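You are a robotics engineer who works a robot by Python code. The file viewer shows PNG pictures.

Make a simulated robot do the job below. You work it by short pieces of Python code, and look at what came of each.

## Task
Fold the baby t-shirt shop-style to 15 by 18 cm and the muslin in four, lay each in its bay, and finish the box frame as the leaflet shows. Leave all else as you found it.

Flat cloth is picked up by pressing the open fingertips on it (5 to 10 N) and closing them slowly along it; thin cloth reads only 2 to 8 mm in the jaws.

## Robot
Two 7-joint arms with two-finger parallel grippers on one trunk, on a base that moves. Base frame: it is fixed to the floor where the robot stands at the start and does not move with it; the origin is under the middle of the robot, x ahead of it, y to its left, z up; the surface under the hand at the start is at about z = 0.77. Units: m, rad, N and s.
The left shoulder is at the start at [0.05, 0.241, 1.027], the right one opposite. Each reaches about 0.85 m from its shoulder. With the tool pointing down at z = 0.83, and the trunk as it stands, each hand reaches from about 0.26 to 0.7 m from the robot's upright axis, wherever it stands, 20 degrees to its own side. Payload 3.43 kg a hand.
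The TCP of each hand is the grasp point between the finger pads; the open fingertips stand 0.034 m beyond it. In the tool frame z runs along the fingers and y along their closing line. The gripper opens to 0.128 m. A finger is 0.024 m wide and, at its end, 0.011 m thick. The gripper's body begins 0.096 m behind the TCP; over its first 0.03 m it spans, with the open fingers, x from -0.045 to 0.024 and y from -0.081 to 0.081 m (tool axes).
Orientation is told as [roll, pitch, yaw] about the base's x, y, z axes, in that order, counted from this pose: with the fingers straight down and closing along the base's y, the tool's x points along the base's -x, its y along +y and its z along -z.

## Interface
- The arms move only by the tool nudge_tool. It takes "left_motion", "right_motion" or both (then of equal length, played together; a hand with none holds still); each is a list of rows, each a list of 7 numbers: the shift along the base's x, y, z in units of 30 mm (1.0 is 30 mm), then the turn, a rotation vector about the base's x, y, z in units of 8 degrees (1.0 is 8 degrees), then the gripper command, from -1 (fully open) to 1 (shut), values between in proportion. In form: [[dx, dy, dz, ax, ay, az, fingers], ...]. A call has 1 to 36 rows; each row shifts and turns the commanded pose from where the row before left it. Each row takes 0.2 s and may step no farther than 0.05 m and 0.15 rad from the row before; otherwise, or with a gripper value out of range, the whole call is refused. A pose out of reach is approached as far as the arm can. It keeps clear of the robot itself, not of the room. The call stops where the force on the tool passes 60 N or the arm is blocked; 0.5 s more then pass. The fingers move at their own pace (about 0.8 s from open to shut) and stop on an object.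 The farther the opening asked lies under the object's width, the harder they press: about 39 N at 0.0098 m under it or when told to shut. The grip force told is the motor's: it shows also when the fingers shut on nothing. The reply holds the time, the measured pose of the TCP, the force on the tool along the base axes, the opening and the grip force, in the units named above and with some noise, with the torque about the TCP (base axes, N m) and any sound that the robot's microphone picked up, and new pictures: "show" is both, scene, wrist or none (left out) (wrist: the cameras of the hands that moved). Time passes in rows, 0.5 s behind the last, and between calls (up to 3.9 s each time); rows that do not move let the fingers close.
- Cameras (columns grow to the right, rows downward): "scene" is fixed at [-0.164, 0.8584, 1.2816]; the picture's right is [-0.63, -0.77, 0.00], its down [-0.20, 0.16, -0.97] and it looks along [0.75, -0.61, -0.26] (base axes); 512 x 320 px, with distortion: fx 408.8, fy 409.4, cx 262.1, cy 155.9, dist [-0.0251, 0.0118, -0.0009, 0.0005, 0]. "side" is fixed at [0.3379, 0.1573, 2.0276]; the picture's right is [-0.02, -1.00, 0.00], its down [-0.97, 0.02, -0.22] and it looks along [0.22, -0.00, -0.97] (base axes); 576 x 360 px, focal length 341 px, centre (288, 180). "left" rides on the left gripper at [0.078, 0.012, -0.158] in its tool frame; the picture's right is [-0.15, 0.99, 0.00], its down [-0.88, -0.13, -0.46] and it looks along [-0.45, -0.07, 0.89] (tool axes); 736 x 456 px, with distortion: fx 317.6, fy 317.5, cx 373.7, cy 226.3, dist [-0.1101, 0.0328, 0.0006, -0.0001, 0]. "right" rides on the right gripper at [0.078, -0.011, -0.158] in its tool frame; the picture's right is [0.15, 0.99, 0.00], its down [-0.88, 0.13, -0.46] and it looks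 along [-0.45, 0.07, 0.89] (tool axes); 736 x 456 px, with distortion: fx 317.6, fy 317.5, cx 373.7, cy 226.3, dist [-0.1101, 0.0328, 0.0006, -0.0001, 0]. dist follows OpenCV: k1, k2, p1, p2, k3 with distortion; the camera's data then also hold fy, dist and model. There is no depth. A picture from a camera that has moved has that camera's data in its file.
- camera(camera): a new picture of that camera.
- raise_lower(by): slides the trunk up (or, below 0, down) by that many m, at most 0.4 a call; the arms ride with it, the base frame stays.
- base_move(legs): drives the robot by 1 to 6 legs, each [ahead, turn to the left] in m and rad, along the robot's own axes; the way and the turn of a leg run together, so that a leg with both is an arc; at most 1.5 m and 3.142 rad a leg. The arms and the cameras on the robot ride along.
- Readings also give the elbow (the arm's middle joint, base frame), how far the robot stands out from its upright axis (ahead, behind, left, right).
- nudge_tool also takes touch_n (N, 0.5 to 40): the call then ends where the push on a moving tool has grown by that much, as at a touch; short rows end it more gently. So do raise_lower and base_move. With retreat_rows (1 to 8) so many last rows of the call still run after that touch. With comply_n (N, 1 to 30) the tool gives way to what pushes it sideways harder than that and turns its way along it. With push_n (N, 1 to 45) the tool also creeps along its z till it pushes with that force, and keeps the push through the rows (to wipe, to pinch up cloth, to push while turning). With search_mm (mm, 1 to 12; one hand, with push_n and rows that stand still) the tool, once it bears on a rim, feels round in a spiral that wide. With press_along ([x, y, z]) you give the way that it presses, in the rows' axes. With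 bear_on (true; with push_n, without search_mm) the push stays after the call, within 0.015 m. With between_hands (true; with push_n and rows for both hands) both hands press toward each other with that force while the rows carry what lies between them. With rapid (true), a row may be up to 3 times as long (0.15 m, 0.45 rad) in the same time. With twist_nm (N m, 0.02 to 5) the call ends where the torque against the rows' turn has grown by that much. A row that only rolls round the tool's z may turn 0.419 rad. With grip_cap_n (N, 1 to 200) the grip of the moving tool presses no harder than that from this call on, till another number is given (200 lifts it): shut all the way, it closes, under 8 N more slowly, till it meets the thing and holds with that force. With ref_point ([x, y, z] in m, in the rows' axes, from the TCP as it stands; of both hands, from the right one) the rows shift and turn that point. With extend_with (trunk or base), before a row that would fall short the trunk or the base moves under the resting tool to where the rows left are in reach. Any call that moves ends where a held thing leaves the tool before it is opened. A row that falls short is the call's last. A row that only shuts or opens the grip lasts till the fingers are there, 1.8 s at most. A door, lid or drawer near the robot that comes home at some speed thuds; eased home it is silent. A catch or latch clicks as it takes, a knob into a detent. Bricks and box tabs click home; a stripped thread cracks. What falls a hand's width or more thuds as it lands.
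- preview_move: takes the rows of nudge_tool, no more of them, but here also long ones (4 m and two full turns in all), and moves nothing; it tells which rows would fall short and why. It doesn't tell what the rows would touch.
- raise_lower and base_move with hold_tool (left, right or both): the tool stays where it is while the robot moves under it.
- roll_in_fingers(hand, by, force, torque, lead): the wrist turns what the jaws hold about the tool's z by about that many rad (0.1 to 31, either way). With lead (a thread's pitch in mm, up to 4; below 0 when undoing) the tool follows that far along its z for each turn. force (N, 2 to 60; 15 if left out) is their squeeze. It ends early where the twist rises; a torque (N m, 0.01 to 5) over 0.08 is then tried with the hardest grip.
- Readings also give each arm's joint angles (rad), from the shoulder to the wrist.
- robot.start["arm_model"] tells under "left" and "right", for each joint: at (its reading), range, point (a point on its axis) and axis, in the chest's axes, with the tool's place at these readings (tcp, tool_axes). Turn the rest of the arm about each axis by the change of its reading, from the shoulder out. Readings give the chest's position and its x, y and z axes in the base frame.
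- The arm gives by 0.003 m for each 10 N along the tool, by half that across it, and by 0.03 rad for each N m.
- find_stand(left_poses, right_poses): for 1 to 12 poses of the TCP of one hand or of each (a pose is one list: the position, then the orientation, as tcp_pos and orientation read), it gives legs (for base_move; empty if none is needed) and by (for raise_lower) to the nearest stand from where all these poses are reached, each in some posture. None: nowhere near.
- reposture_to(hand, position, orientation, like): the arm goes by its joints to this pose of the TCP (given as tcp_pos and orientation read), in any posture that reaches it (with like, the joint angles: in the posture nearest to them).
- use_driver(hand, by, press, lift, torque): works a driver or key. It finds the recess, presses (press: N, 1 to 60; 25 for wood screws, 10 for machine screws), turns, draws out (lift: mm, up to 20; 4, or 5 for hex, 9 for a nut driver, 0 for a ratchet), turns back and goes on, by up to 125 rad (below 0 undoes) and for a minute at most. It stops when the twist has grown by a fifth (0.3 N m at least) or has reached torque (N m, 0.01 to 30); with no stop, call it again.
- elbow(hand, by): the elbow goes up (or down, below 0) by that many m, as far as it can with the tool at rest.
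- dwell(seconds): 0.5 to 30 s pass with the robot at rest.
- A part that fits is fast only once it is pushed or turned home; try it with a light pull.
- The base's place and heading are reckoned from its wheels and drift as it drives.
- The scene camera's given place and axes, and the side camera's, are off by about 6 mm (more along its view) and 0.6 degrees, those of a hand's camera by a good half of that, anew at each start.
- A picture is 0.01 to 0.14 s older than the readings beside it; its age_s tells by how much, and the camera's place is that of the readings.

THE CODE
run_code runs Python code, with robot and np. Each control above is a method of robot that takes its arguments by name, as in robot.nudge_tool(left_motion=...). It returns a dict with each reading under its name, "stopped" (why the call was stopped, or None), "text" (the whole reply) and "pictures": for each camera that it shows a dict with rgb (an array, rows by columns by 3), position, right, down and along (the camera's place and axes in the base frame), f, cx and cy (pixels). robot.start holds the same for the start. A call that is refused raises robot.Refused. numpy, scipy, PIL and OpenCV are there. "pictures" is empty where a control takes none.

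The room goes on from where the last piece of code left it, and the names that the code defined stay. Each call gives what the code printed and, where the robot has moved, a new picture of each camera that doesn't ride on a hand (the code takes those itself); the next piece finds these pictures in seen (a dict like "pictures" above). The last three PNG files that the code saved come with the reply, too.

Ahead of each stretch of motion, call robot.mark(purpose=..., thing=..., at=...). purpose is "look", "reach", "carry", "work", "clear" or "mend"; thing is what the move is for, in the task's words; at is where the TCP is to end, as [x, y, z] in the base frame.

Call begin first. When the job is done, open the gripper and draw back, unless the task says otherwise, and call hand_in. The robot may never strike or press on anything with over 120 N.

Request:
begin()

```text
The code runs in /workdir/runs/start0.
clock: 0.0
left_tcp_pos: [0.2537, 0.2729, 1.0112]
left_orientation: [-0.002, 0.0, 0.002]
left_contact_force: [0.0, 0.0, 0.0]
left_moment: [0.0, 0.0, 0.0]
left_grip_width: 0.1282
left_gripper_force: 0.0
left_joint angles: [0.12, 2.194, 0.546, 2.239, -0.677, 1.62, -2.302]
left_elbow: [0.044, 0.487, 1.217]
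right_tcp_pos: [0.3048, 0.0031, 1.0721]
right_orientation: [0.004, 0.0, 0.0]
right_contact_force: [0.0, 0.0, 0.0]
right_moment: [0.0, 0.0, 0.0]
right_grip_width: 0.1282
right_gripper_force: 0.1
right_joint angles: [2.41, 0.22, -1.576, 1.613, -0.74, 1.696, -1.693]
right_elbow: [0.255, -0.289, 1.255]
trunk travel left (down, up): [-0.198, 0.203]
robot x, y, heading: [0.0005, -0.0008, 0.001]
stands out: [0.35, 0.28, 0.56, 0.34]
chest position: [-0.0, -0.0, 1.0267]
chest axes: [[1.0, 0.0, 0.0], [0.0, 1.0, 0.0], [0.0, 0.0, 1.0]]
at 0 s; pictures: scene, side
```

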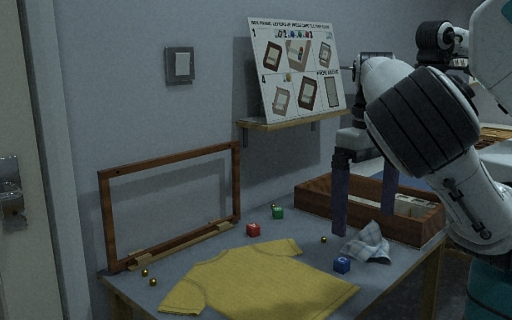

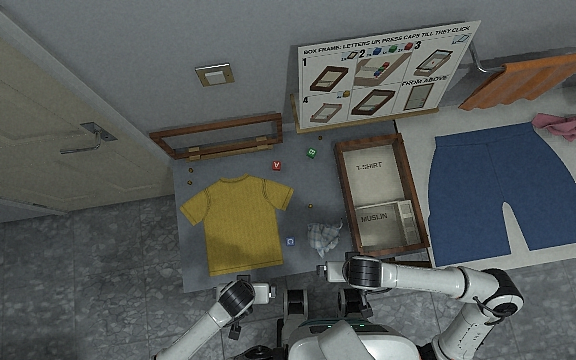

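```python
from PIL import Image
import cv2, json
print(robot.start.keys())
def grab(c):
    r=robot.camera(camera=c); return r['pictures'][c]
P={c:grab(c) for c in ['scene','side','left','right']}
for c,p in P.items():
    print(c,{k:(v if k!='rgb' else v.shape) for k,v in p.items()})
def save(p,name,box=None,s=2):
    a=p['rgb'] if isinstance(p,dict) else p
    if box: a=a[box[1]:box[3],box[0]:box[2]]
    Image.fromarray(cv2.resize(np.ascontiguousarray(a).astype(np.uint8),None,fx=s,fy=s,interpolation=cv2.INTER_CUBIC)).save(name)
save(P['side'],'a.png',(280,10,490,140),6)
save(P['left'],'b.png',None,2)
save(P['right'],'c.png',None,2)
print(robot.start['arm_model'])
```

```text
dict_keys(['stopped', 'text', 'clock', 'left_tcp_pos', 'left_orientation', 'left_contact_force', 'left_moment', 'left_grip_width', 'left_gripper_force', 'left_joint angles', 'left_elbow', 'right_tcp_pos', 'right_orientation', 'right_contact_force', 'right_moment', 'right_grip_width', 'right_gripper_force', 'right_joint angles', 'right_elbow', 'trunk travel left (down, up)', 'robot x, y, heading', 'stands out', 'chest position', 'chest axes', 'pictures', 'arm_model'])
scene {'position': array([-0.164 ,  0.8584,  1.2816]), 'right': array([-0.6334, -0.7738,  0.    ]), 'down': array([-0.2007,  0.1643, -0.9658]), 'along': array([ 0.7473, -0.6118, -0.2593]), 'f': 408.8, 'cx': 262.1, 'cy': 155.9, 'fy': 409.4, 'dist': array([-0.0251,  0.0118, -0.0009,  0.0005,  0.    ]), 'model': 'radial', 'age_s': 0.066, 'rgb': (320, 512, 3)}
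side {'position': array([0.3379, 0.1573, 2.0276]), 'right': array([-0.0177, -0.9998,  0.    ]), 'down': array([-0.9749,  0.0173, -0.222 ]), 'along': array([ 0.222 , -0.0039, -0.975 ]), 'f': 341.1, 'cx': 288.0, 'cy': 180.0, 'age_s': 0.041, 'rgb': (360, 576, 3)}
left {'position': array([0.1762, 0.2854, 1.1699]), 'right': array([ 0.1449,  0.9895, -0.0023]), 'down': array([ 0.8805, -0.1279,  0.4564]), 'along': array([ 0.4513, -0.0682, -0.8898]), 'f': 317.6, 'cx': 373.7, 'cy': 226.3, 'fy': 317.5, 'dist': array([-1.101e-01,  3.280e-02,  6.000e-04, -1.000e-04,  0.000e+00]), 'model': 'radial', 'age_s': 0.037, 'rgb': (456, 736, 3)}
right {'position': array([ 0.2274, -0.0079,  1.2296]), 'right': array([-0.1464,  0.9892,  0.002 ]), 'down': array([0.8803, 0.1294, 0.4566]), 'along': array([ 0.4514,  0.0687, -0.8897]), 'f': 317.6, 'cx': 373.7, 'cy': 226.3, 'fy': 317.5, 'dist': array([-1.101e-01,  3.280e-02,  6.000e-04, -1.000e-04,  0.000e+00]), 'model': 'radial', 'age_s': 0.017, 'rgb': (456, 736, 3)}
{'left': {'at': [0.12043, 2.19318, 0.54681, 2.23996, -0.67666, 1.61967, -2.30279], 'range': [[-1.15192, 2.96706], [-0.40143, 2.56563], [-2.56563, 2.56563], [0.03491, 2.51327], [-2.86234, 2.86234], [-2.00713, 2.00713], [-3.00197, 3.00197]], 'point': [[0.05, 0.1767, 0.0], [0.05, 0.2411, 0.0], [0.0435, 0.3167, 0.0538], [0.0442, 0.4869, 0.1899], [0.1172, 0.4247, 0.2103], [0.2536, 0.2734, 0.2205], [0.2536, 0.2733, 0.1655]], 'axis': [[0.0, -1.0, 0.0], [0.9927, 0.0, 0.1202], [0.0701, -0.8124, -0.5788], [0.5996, 0.498, -0.6265], [-0.6687, 0.7418, -0.0504], [0.7428, 0.6695, -0.0013], [0.0, 0.002, 1.0]], 'slides': [False, False, False, False, False, False, False], 'tcp': [0.2536, 0.2729, -0.0155], 'tool_axes': [[-1.0, -0.0016, 0.0], [-0.0016, 1.0, -0.002], [0.0, -0.002, -1.0]]}, 'right': {'at': [2.40943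, 0.21991, -1.57516, 1.61321, -0.74037, 1.69681, -1.69349], 'range': [[-1.15192, 2.96706], [-0.40143, 2.56563], [-2.56563, 2.56563], [0.03491, 2.51327], [-2.86234, 2.86234], [-2.00713, 2.00713], [-3.00197, 3.00197]], 'point': [[0.05, -0.1768, 0.0], [0.05, -0.2412, 0.0], [0.1107, -0.2614, 0.0675], [0.2552, -0.2893, 0.2282], [0.28, -0.1983, 0.2552], [0.3048, 0.0025, 0.2814], [0.3048, 0.0026, 0.2264]], 'axis': [[0.0, -1.0, 0.0], [0.7438, 0.0, -0.6684], [0.6523, -0.2182, 0.7259], [-0.7431, 0.0043, 0.6691], [0.1213, 0.9843, 0.1284], [-0.9925, 0.1223, 0.0002], [0.0001, 0.0028, -1.0]], 'slides': [False, False, False, False, False, False, False], 'tcp': [0.3048, 0.0031, 0.0454], 'tool_axes': [[-1.0, 0.0, -0.0001], [0.0, 1.0, 0.0028], [0.0001, 0.0028, -1.0]]}}
at 0 s; pictures: a.png, b.png, c.png
```

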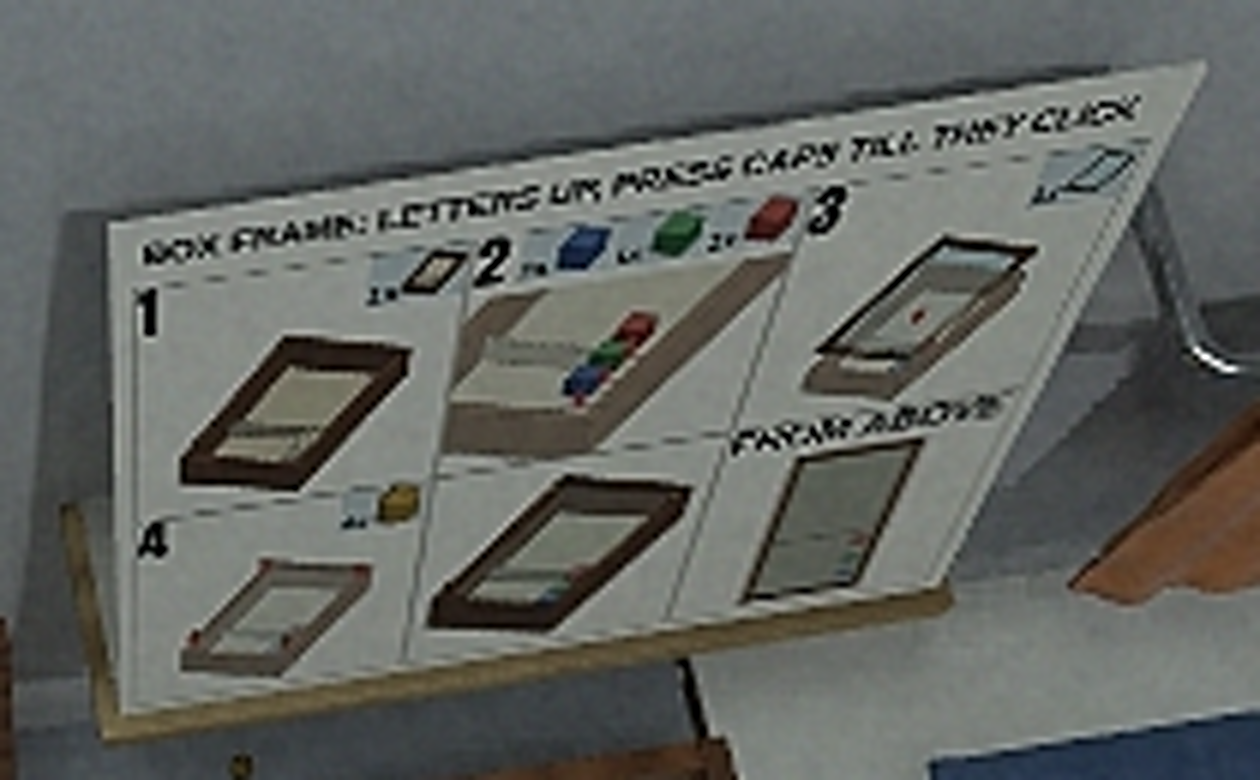

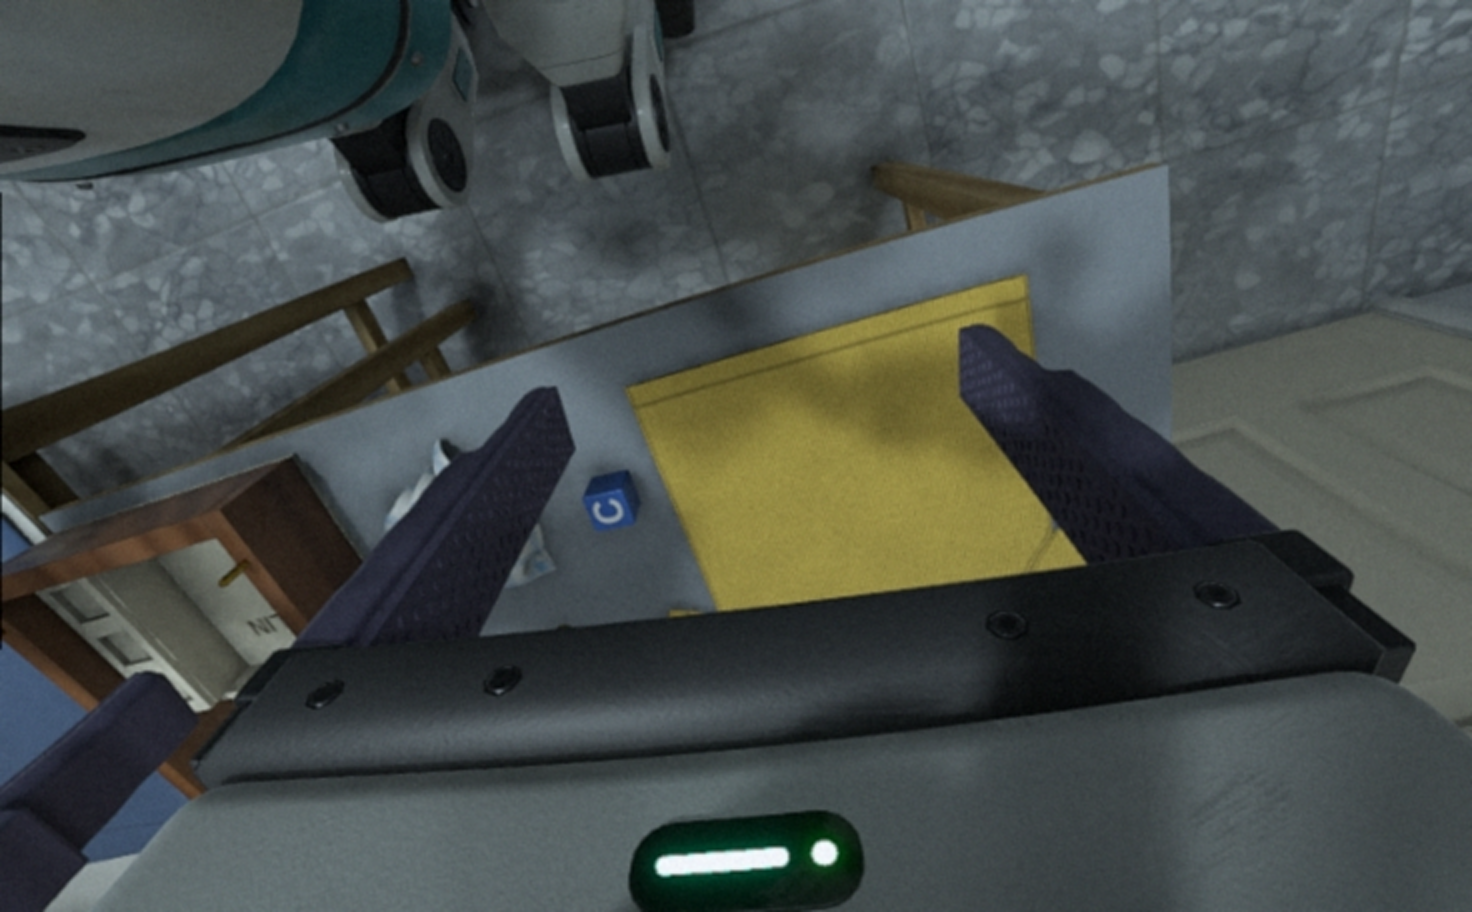

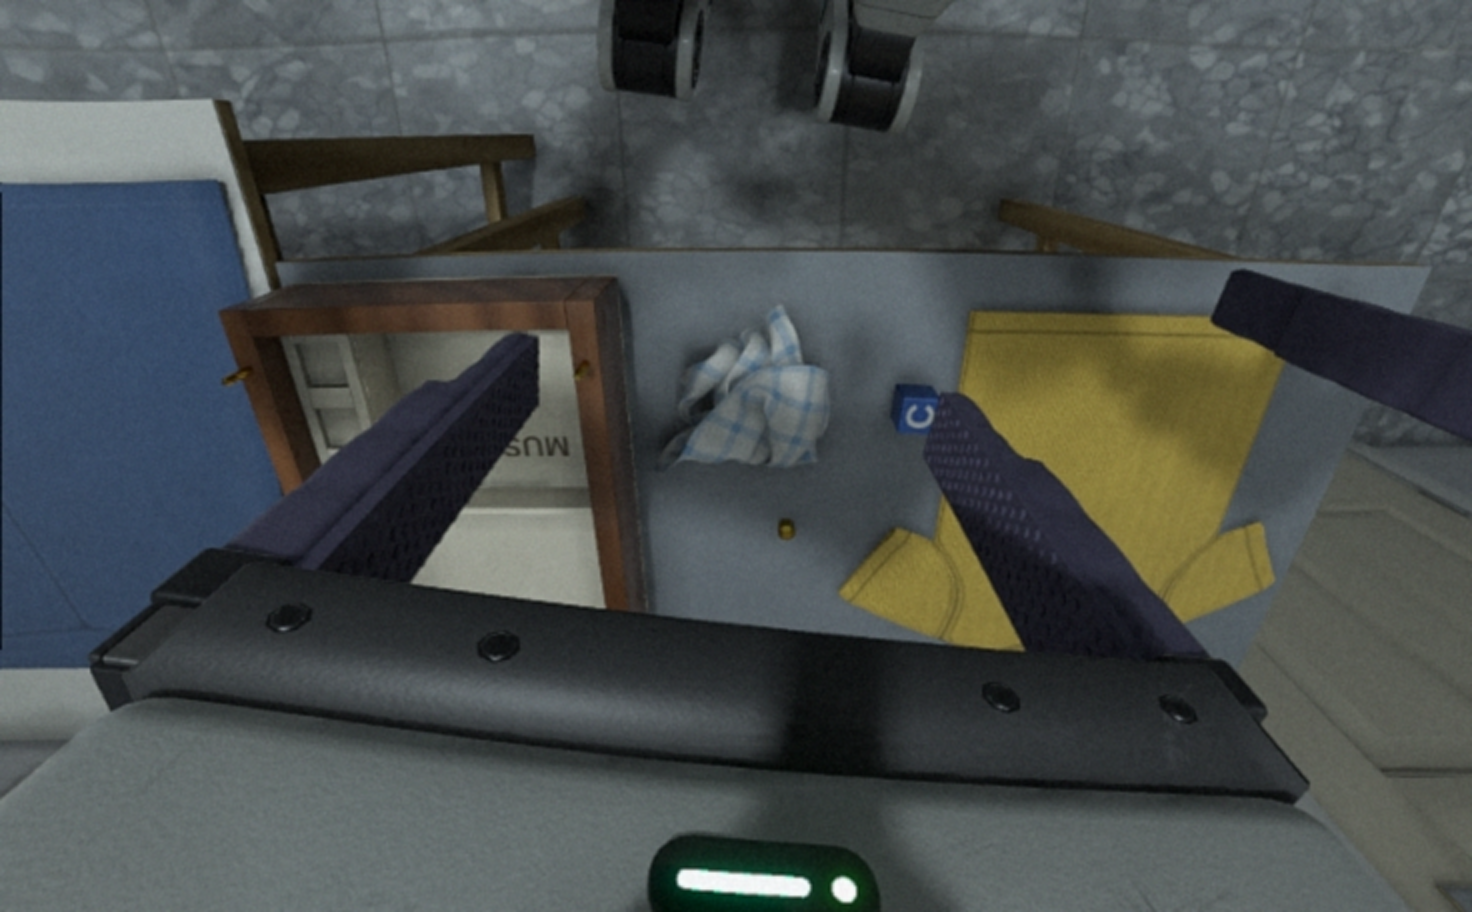

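```python
def avg(c,n=8):
    ps=[grab(c) for _ in range(n)]
    p=dict(ps[-1]); p['rgb']=np.mean([q['rgb'].astype(float) for q in ps],0); return p
def save(p,name,box=None,s=2,g=1.0):
    a=p['rgb'] if isinstance(p,dict) else p
    if box: a=a[box[1]:box[3],box[0]:box[2]]
    a=np.clip(cv2.resize(np.ascontiguousarray(a).astype(np.float32),None,fx=s,fy=s,interpolation=cv2.INTER_CUBIC)*g,0,255)
    Image.fromarray(a.astype(np.uint8)).save(name)
S0=avg('side',16); C0=avg('scene',16)
R0=avg('right',4); L0=avg('left',4)
save(C0,'a.png',(235,10,355,135),9,1.6)
save(S0,'b.png',(140,100,440,300),5,1.6)
save(C0,'c.png',(80,130,460,320),4,1.7)
print(robot.camera(camera='side')['text'])
```

```text
taken
at 0 s; pictures: a.png, b.png, c.png
```

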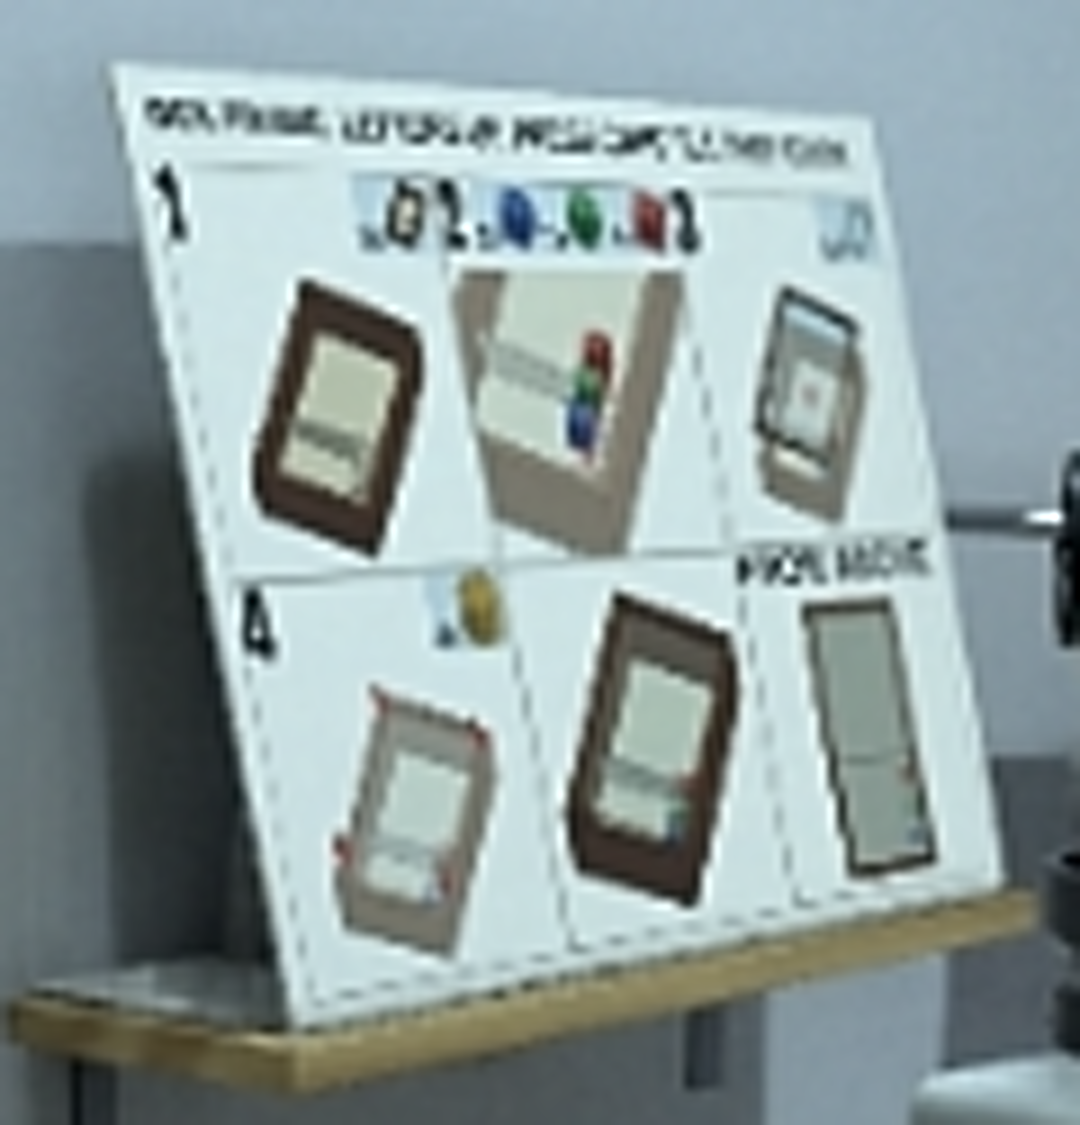

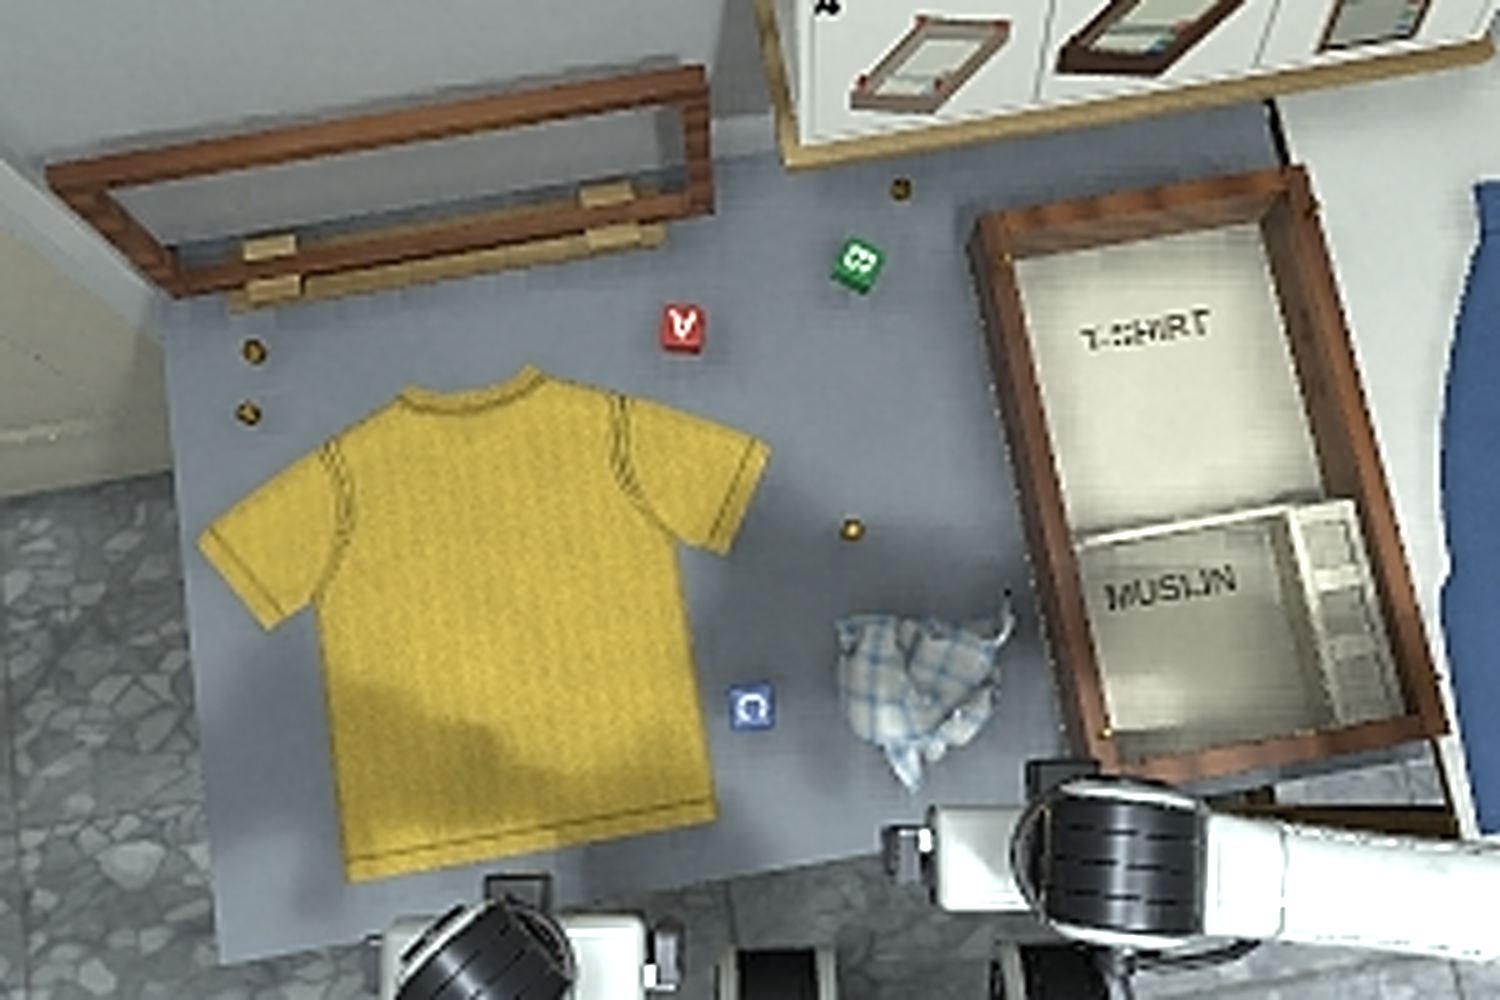

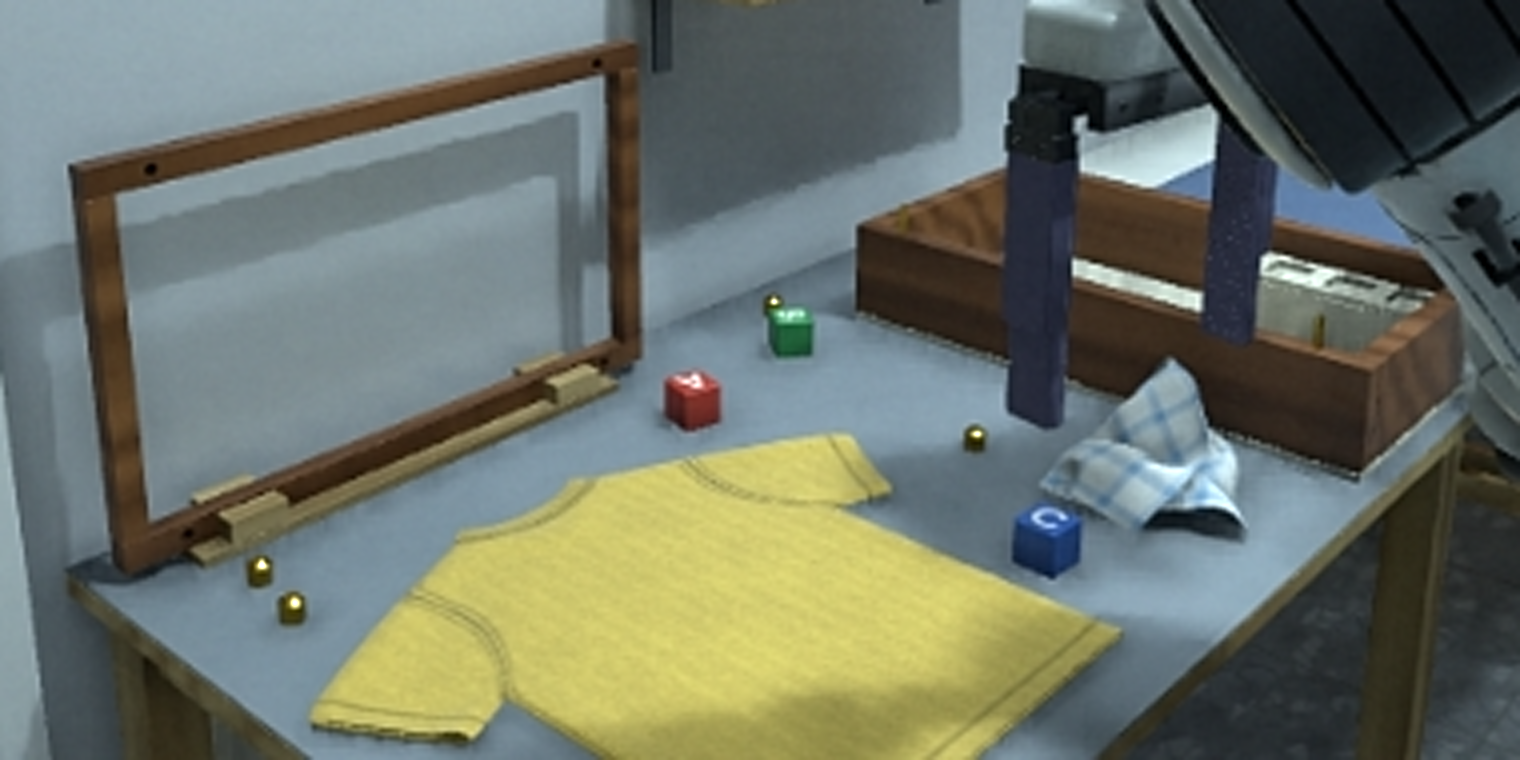

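```python
def KD(p):
    K=np.array([[p['f'],0,p['cx']],[0,p.get('fy',p['f']),p['cy']],[0,0,1.]])
    return K,np.array(p.get('dist',np.zeros(5)),float)
def Rm(p): return np.array([p['right'],p['down'],p['along']],float)
def proj(p,X):
    X=np.asarray(X,float); sh=X.shape[:-1]
    c=(X.reshape(-1,3)-p['position'])@Rm(p).T
    K,D=KD(p); x=c[:,0]/c[:,2]; y=c[:,1]/c[:,2]; r2=x*x+y*y
    k=1+D[0]*r2+D[1]*r2**2+D[4]*r2**3
    xd=x*k+2*D[2]*x*y+D[3]*(r2+2*x*x); yd=y*k+D[2]*(r2+2*y*y)+2*D[3]*x*y
    u=np.stack([K[0,0]*xd+K[0,2],K[1,1]*yd+K[1,2]],-1); u[c[:,2]<=0.01]=-1e4
    return u.reshape(sh+(2,))
def ray(p,u,v):
    K,D=KD(p)
    n=cv2.undistortPointsIter(np.array([[[u,v]]],float),K,D,None,None,(3,50,1e-9))[0,0]
    d=Rm(p).T@np.array([n[0],n[1],1.]); return d/np.linalg.norm(d)
def onz(p,u,v,z):
    d=ray(p,u,v); return p['position']+d*(z-p['position'][2])/d[2]
def tri(*obs):
    A=np.zeros((3,3)); b=np.zeros(3); L=[]
    for p,u,v in obs:
        d=ray(p,u,v); M=np.eye(3)-np.outer(d,d); A+=M; b+=M@p['position']; L.append((M,p['position']))
    X=np.linalg.solve(A,b); return X.round(4),[round(float(np.linalg.norm(M@(X-o))),4) for M,o in L]
def top(p,name,xr,yr,z,res=0.0008,g=1.5,grid=0.05,pts=()):
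    xs=np.arange(xr[1],xr[0],-res); ys=np.arange(yr[1],yr[0],-res)
    X=np.stack(np.broadcast_arrays(xs[:,None],ys[None,:],np.array(z)),-1)
    u=proj(p,X).astype(np.float32)
    a=cv2.remap(p['rgb'].astype(np.float32),u[...,0],u[...,1],cv2.INTER_CUBIC)
    a=np.ascontiguousarray(np.clip(a*g,0,255).astype(np.uint8)); raw=a.copy()
    if grid:
        o=a.copy()
        for x in np.arange(np.ceil(xr[0]/grid)*grid,xr[1],grid):
            r=int(round((xr[1]-x)/res)); cv2.line(o,(0,r),(a.shape[1],r),(0,255,255),1)
        for y in np.arange(np.ceil(yr[0]/grid)*grid,yr[1],grid):
            c=int(round((yr[1]-y)/res)); cv2.line(o,(c,0),(c,a.shape[0]),(0,255,255),1)
        a=cv2.addWeighted(a,0.75,o,0.25,0)
        for x in np.arange(np.ceil(xr[0]/grid)*grid,xr[1],grid):
            r=int(round((xr[1]-x)/res)); cv2.putText(a,'%.2f'%x,(2,r-2),0,0.45,(255,60,255),1,16)
        for y in np.arange(np.ceil(yr[0]/grid)*grid,yr[1],grid):
            c=int(round((yr[1]-y)/res)); cv2.putText(a,'%.2f'%y,(c+2,12),0,0.45,(255,60,255),1,16)
    for q in pts:
        cv2.drawMarker(a,(int(round((yr[1]-q[1])/res)),int(round((xr[1]-q[0])/res))),(255,0,0),cv2.MARKER_CROSS,12,1)
    if name: Image.fromarray(a).save(name)
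    return raw
top(S0,'a.png',(0.15,0.85),(-0.40,0.65),0.77)
top(R0,'b.png',(0.15,0.85),(-0.40,0.65),0.77)
top(L0,'c.png',(0.15,0.85),(-0.40,0.65),0.77)
# shirt hem corners
def sb(x,y): return (S0,140+(x+.5)/5-.5,100+(y+.5)/5-.5)
def cb(x,y): return (C0,80+(x+.5)/4-.5,130+(y+.5)/4-.5)
def rb(x,y): return (R0,(x+.5)/2-.5,(y+.5)/2-.5)
def lb(x,y): return (L0,(x+.5)/2-.5,(y+.5)/2-.5)
print(tri(sb(718,820),cb(1122,633),rb(971,311),lb(626,388)))
print(tri(cb(1122,633),rb(971,311),lb(626,388)))
print(tri(rb(971,311),lb(626,388)))
print('sleeve',tri(sb(770,450),cb(850,434),rb(838,595)))
print('cap',tri(sb(851,530),cb(974,438),rb(786,529)))
print('frame TL',tri(sb(47,168),cb(70,168)),'TR',tri(sb(703,65),cb(625,40)))
print('box corner',tri(cb(1372,369),rb(598,296),lb(218,511)))
```

```text
(array([0.32  , 0.1772, 0.7599]), [0.0034, 0.0012, 0.0013, 0.0018])
(array([0.3211, 0.1779, 0.7593]), [0.001, 0.0005, 0.0009])
(array([0.3212, 0.1779, 0.7607]), [0.0003, 0.0003])
sleeve (array([0.5907, 0.1322, 0.7666]), [0.0031, 0.0029, 0.0052])
cap (array([0.5281, 0.0725, 0.7666]), [0.0024, 0.0012, 0.0028])
frame TL (array([0.7303, 0.5926, 1.0127]), [0.0043, 0.0043]) TR (array([0.7898, 0.1753, 1.0162]), [0.0014, 0.0014])
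box corner (array([ 0.3309, -0.086 ,  0.8424]), [0.0023, 0.0014, 0.0034])
at 0 s; pictures: a.png, b.png, c.png
```

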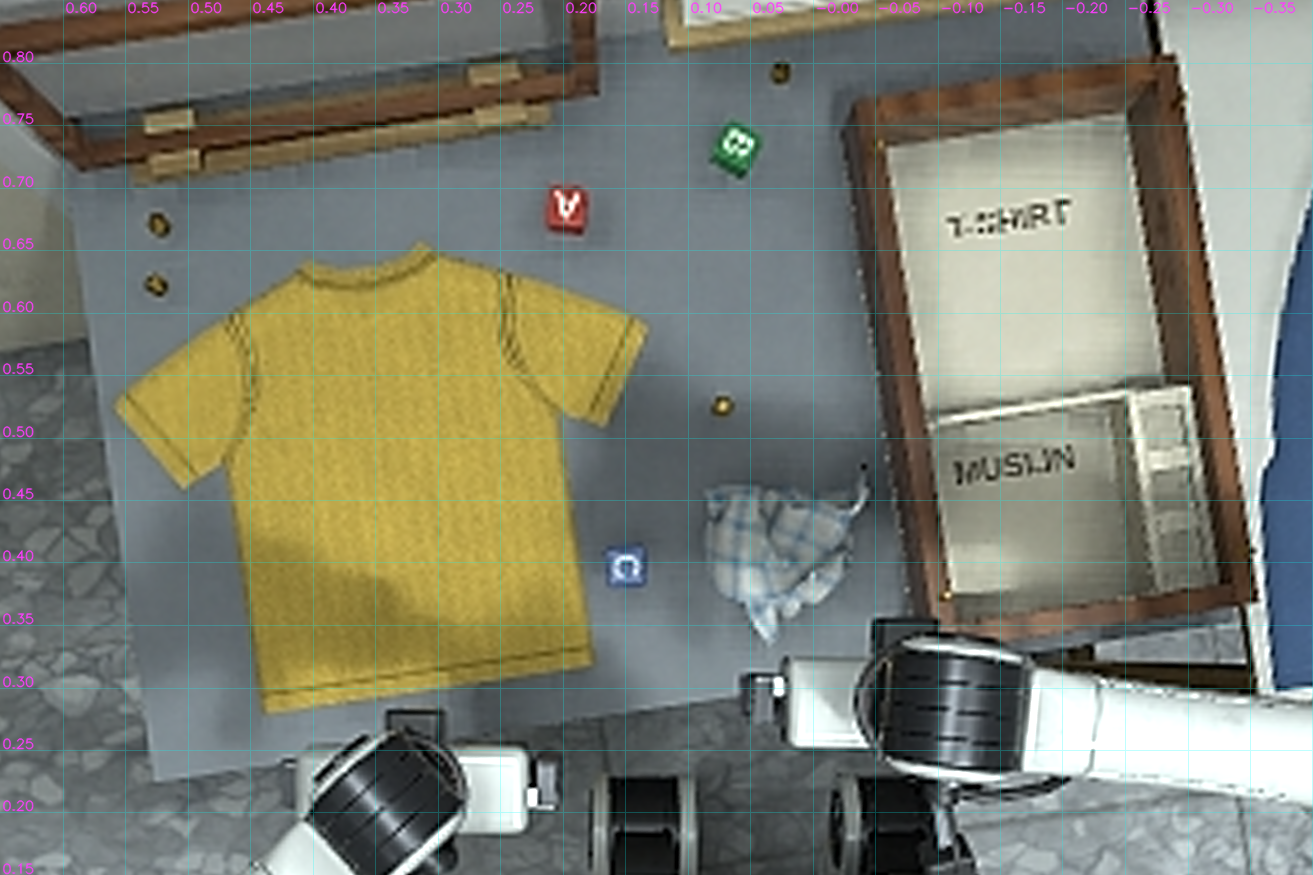

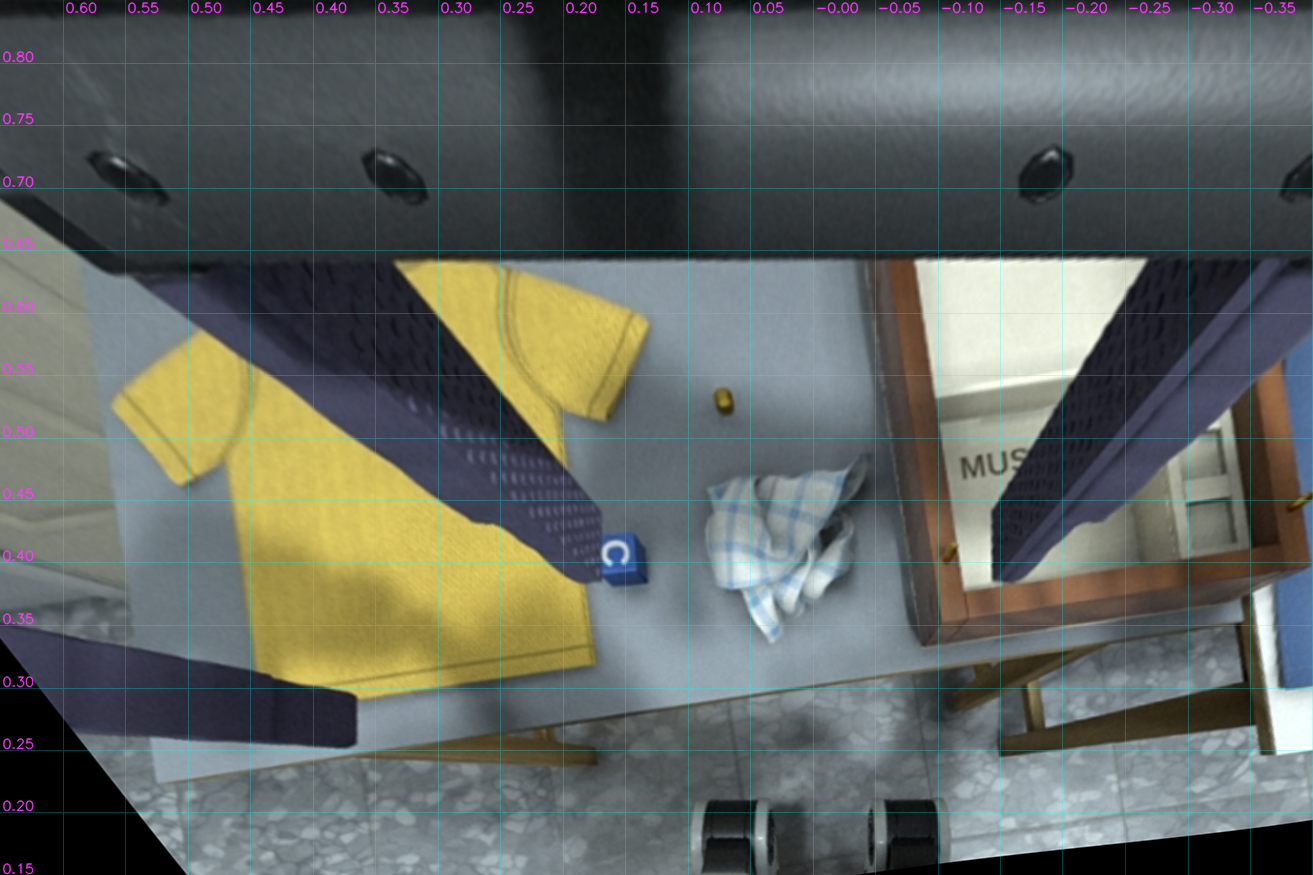

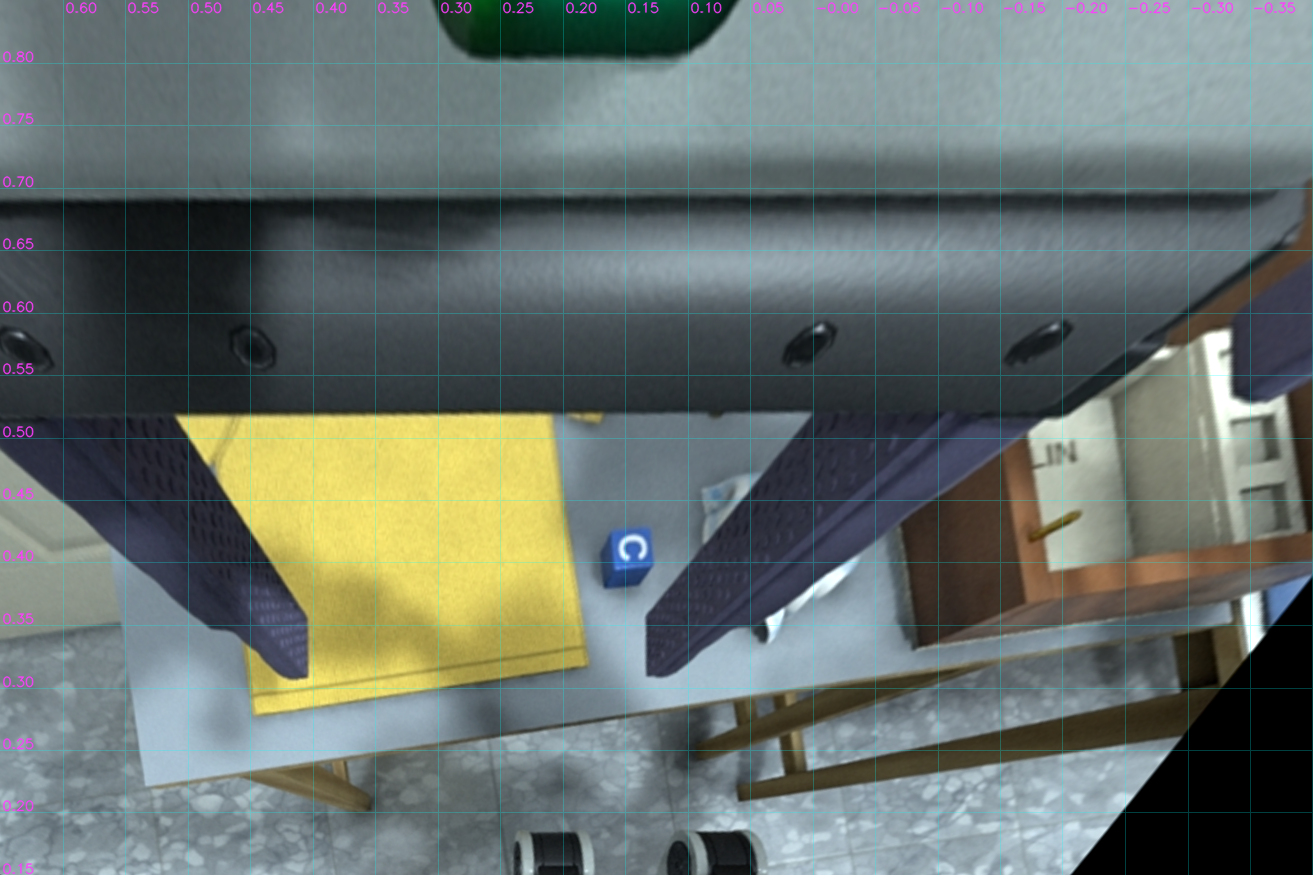

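```python
a=onz(*lb(626,388),0.76); b=onz(*lb(1026,276),0.76); print(a,b,np.degrees(np.arctan2(a[0]-b[0],b[1]-a[1])))
a=onz(*rb(280,261),0.76); b=onz(*rb(1428,267),0.76); print(a,b,np.degrees(np.arctan2(a[0]-b[0],b[1]-a[1])))
TH=np.radians(8.3)
U=np.array([np.cos(TH),np.sin(TH),0]); V=np.array([-np.sin(TH),np.cos(TH),0]); Z=np.array([0,0,1.])
RT=np.array([U,V,Z]).T
def W(t): return np.asarray(t,float)@RT.T
def T(w): return np.asarray(w,float)@RT
def top(p,name,xr,yr,z,res=0.0008,g=1.5,grid=0.05,pts=()):
    xs=np.arange(xr[1],xr[0],-res); ys=np.arange(yr[1],yr[0],-res)
    X=W(np.stack(np.broadcast_arrays(xs[:,None],ys[None,:],np.array(z)),-1))
    u=proj(p,X).astype(np.float32)
    a=cv2.remap(p['rgb'].astype(np.float32),u[...,0],u[...,1],cv2.INTER_CUBIC)
    a=np.ascontiguousarray(np.clip(a*g,0,255).astype(np.uint8)); raw=a.copy()
    if grid:
        o=a.copy()
        gx=np.arange(np.ceil(xr[0]/grid)*grid,xr[1],grid); gy=np.arange(np.ceil(yr[0]/grid)*grid,yr[1],grid)
        for x in gx:
            r=int(round((xr[1]-x)/res)); cv2.line(o,(0,r),(a.shape[1],r),(0,255,255),1)
        for y in gy:
            c=int(round((yr[1]-y)/res)); cv2.line(o,(c,0),(c,a.shape[0]),(0,255,255),1)
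        a=cv2.addWeighted(a,0.7,o,0.3,0)
        for x in gx:
            r=int(round((xr[1]-x)/res)); cv2.putText(a,'%.2f'%x,(2,r-2),0,0.45,(255,60,255),1,16)
        for y in gy:
            c=int(round((yr[1]-y)/res)); cv2.putText(a,'%.2f'%y,(c+2,12),0,0.45,(255,60,255),1,16)
    for q in pts:
        cv2.drawMarker(a,(int(round((yr[1]-q[1])/res)),int(round((xr[1]-q[0])/res))),(255,0,0),cv2.MARKER_CROSS,12,1)
    if name: Image.fromarray(a).save(name)
    return a
top(S0,'a.png',(0.25,0.90),(-0.45,0.55),0.76,0.0007)
top(S0,'b.png',(0.28,0.80),(-0.42,-0.08),0.842,0.0005,grid=0.02)
save(R0,'c.png',(90,120,440,320),4,1.6)
```

```text
[0.32177928 0.17775604 0.76      ] [0.28189177 0.45178679 0.76      ] 8.281726141238726
[ 0.35484423 -0.34710408  0.76      ] [0.22458091 0.53344526 0.76      ] 8.414970889546819
at 0 s; pictures: a.png, b.png, c.png
```

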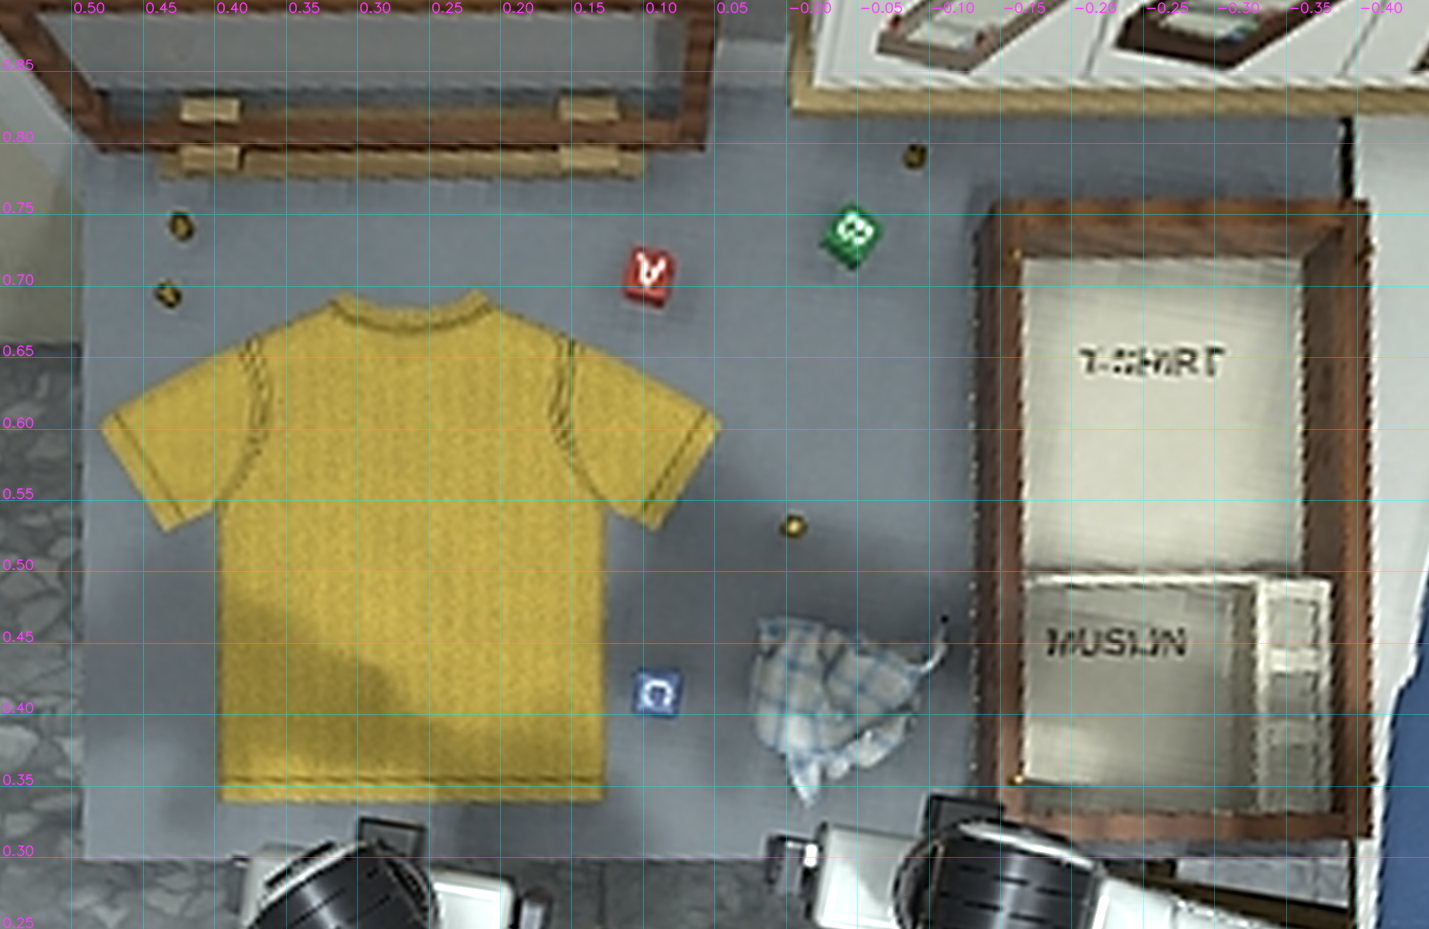

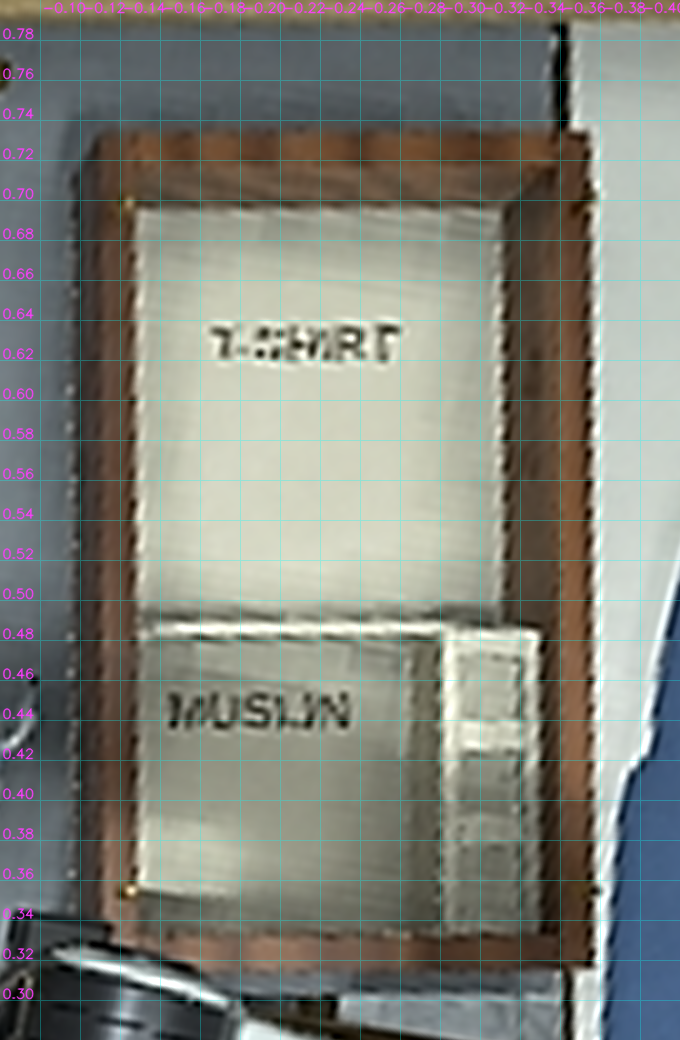

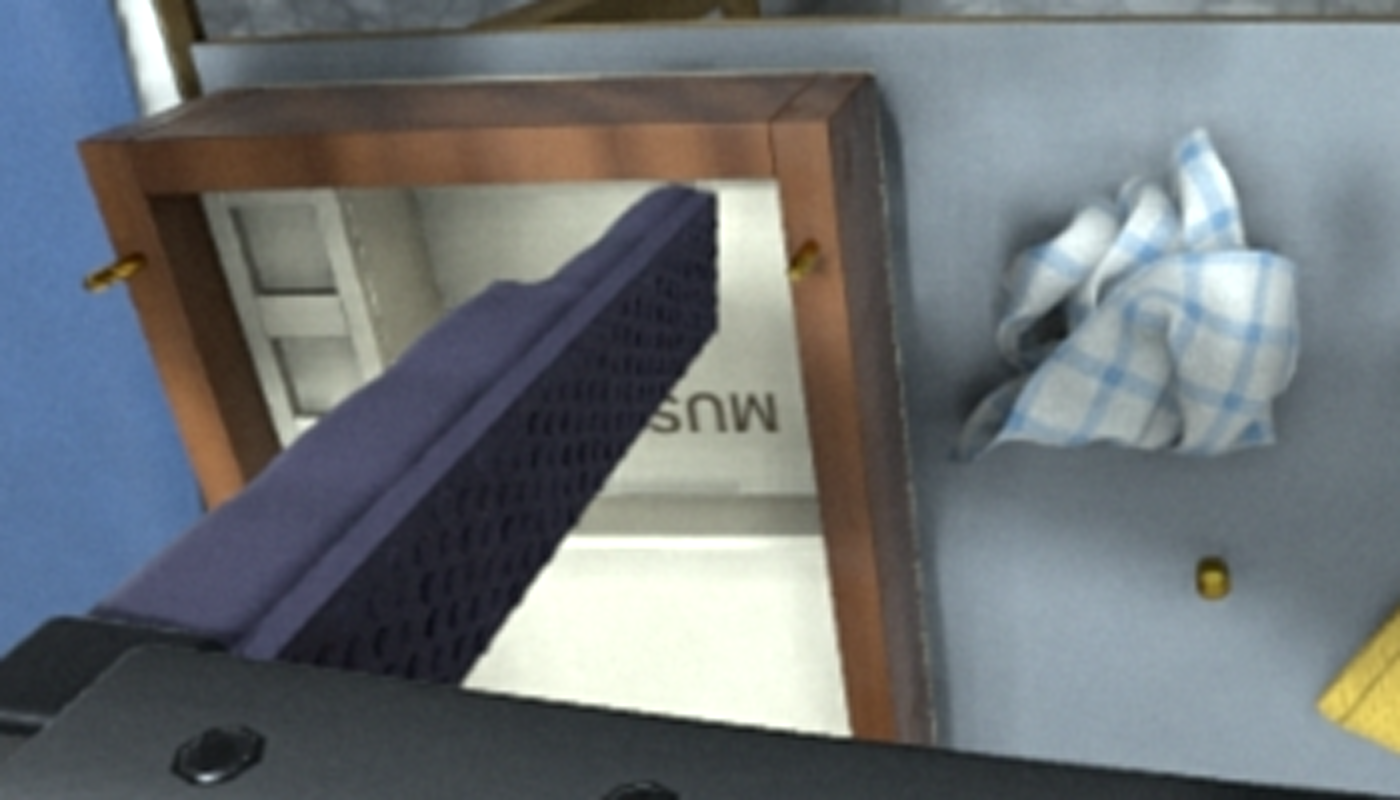

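```python
def tt(*o):
    X,e=tri(*o); return T(X).round(4),e
def ca(x,y): return (C0,235+(x+.5)/9-.5,10+(y+.5)/9-.5)
def sa(x,y): return (S0,280+(x+.5)/6-.5,10+(y+.5)/6-.5)
print('shelf front-left top',tt(ca(298,1048),sa(103,728)))
print('shelf front-right top',tt(ca(1035,898),sa(955,595)))
print('shelf back-left top',tt(ca(10,1005),sa(62,508)))
print('leaflet TL',tt(ca(108,62),sa(108,222)),'TR',tt(ca(872,118),sa(1208,60)),'BL',tt(ca(293,1025),sa(122,714)))
print('frame TL front',tt(sb(50,180),cb(78,172)),'TR front',tt(sb(706,78),cb(637,45)))
print('frame BL front',tt(sb(176,298),cb(127,577)),'BR',tt(sb(714,212),cb(641,358)))
print('table far left',T(onz(*cb(68,570),0.76)))
def rc(x,y): return (R0,90+(x+.5)/4-.5,120+(y+.5)/4-.5)
print('pin NL base',tt(rc(808,250),lb(247,566),cb(1319,346)),'tip',tt(rc(798,274),lb(222,583),cb(1321,315)))
print('pin NR base',T(onz(*rc(137,263),0.842)))
print('box corners',T(onz(*rc(826,120),0.842)),T(onz(*rc(79,142),0.842)),T(onz(*rc(778,178),0.842)),T(onz(*rc(149,194),0.842)))
print('box far left',tt(cb(858,226),sb(976,216)))
print('muslin peak',tt(cb(1171,357),rc(957,460),sb(1010,597)))
print('muslin near corner',tt(cb(1245,538),rc(1200,128),sb(912,790)))
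print('muslin left corner',tt(cb(1041,487),rc(1275,442),sb(838,620)))
save(C0,'a.png',(90,130,250,285),8,1.7)
save(S0,'b.png',(140,50,300,170),9,1.7)
save(C0,'c.png',(320,190,420,280),12,1.7)
```

```text
shelf front-left top (array([0.7183, 0.0209, 1.0632]), [0.0001, 0.0001])
shelf front-right top (array([ 0.7177, -0.4192,  1.062 ]), [0.002, 0.002])
shelf back-left top (array([0.8428, 0.0231, 1.0614]), [0.0024, 0.0024])
leaflet TL (array([0.8022, 0.014 , 1.361 ]), [0.002, 0.002]) TR (array([ 0.7995, -0.4049,  1.3617]), [0.0013, 0.0013]) BL (array([0.7246, 0.0124, 1.0679]), [0.0026, 0.0026])
frame TL front (array([0.8004, 0.4802, 1.0118]), [0.0045, 0.0045]) TR front (array([0.7975, 0.058 , 1.014 ]), [0.0001, 0.0001])
frame BL front (array([0.7955, 0.4806, 0.7642]), [0.0039, 0.0039]) BR (array([0.795 , 0.0587, 0.7675]), [0.0021, 0.0021])
table far left [0.84035748 0.4993029  0.76      ]
pin NL base (array([ 0.3587, -0.1465,  0.8411]), [0.0008, 0.0031, 0.0036]) tip (array([ 0.3572, -0.1441,  0.8647]), [0.0015, 0.0015, 0.0025])
pin NR base [ 0.36017144 -0.3802563   0.842     ]
box corners [ 0.31645274 -0.13538009  0.842     ] [ 0.3180241  -0.38601642  0.842     ] [ 0.33474681 -0.1525156   0.842     ] [ 0.3360908 -0.3672228  0.842    ]
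box far left (array([ 0.734 , -0.1281,  0.8414]), [0.0003, 0.0003])
muslin peak (array([ 0.4503, -0.1058,  0.8179]), [0.0079, 0.0011, 0.0087])
muslin near corner (array([ 0.3384, -0.0152,  0.7587]), [0.0004, 0.0015, 0.0011])
muslin left corner (array([0.4675, 0.0176, 0.7622]), [0.0024, 0.0031, 0.0009])
at 0 s; pictures: a.png, b.png, c.png
```

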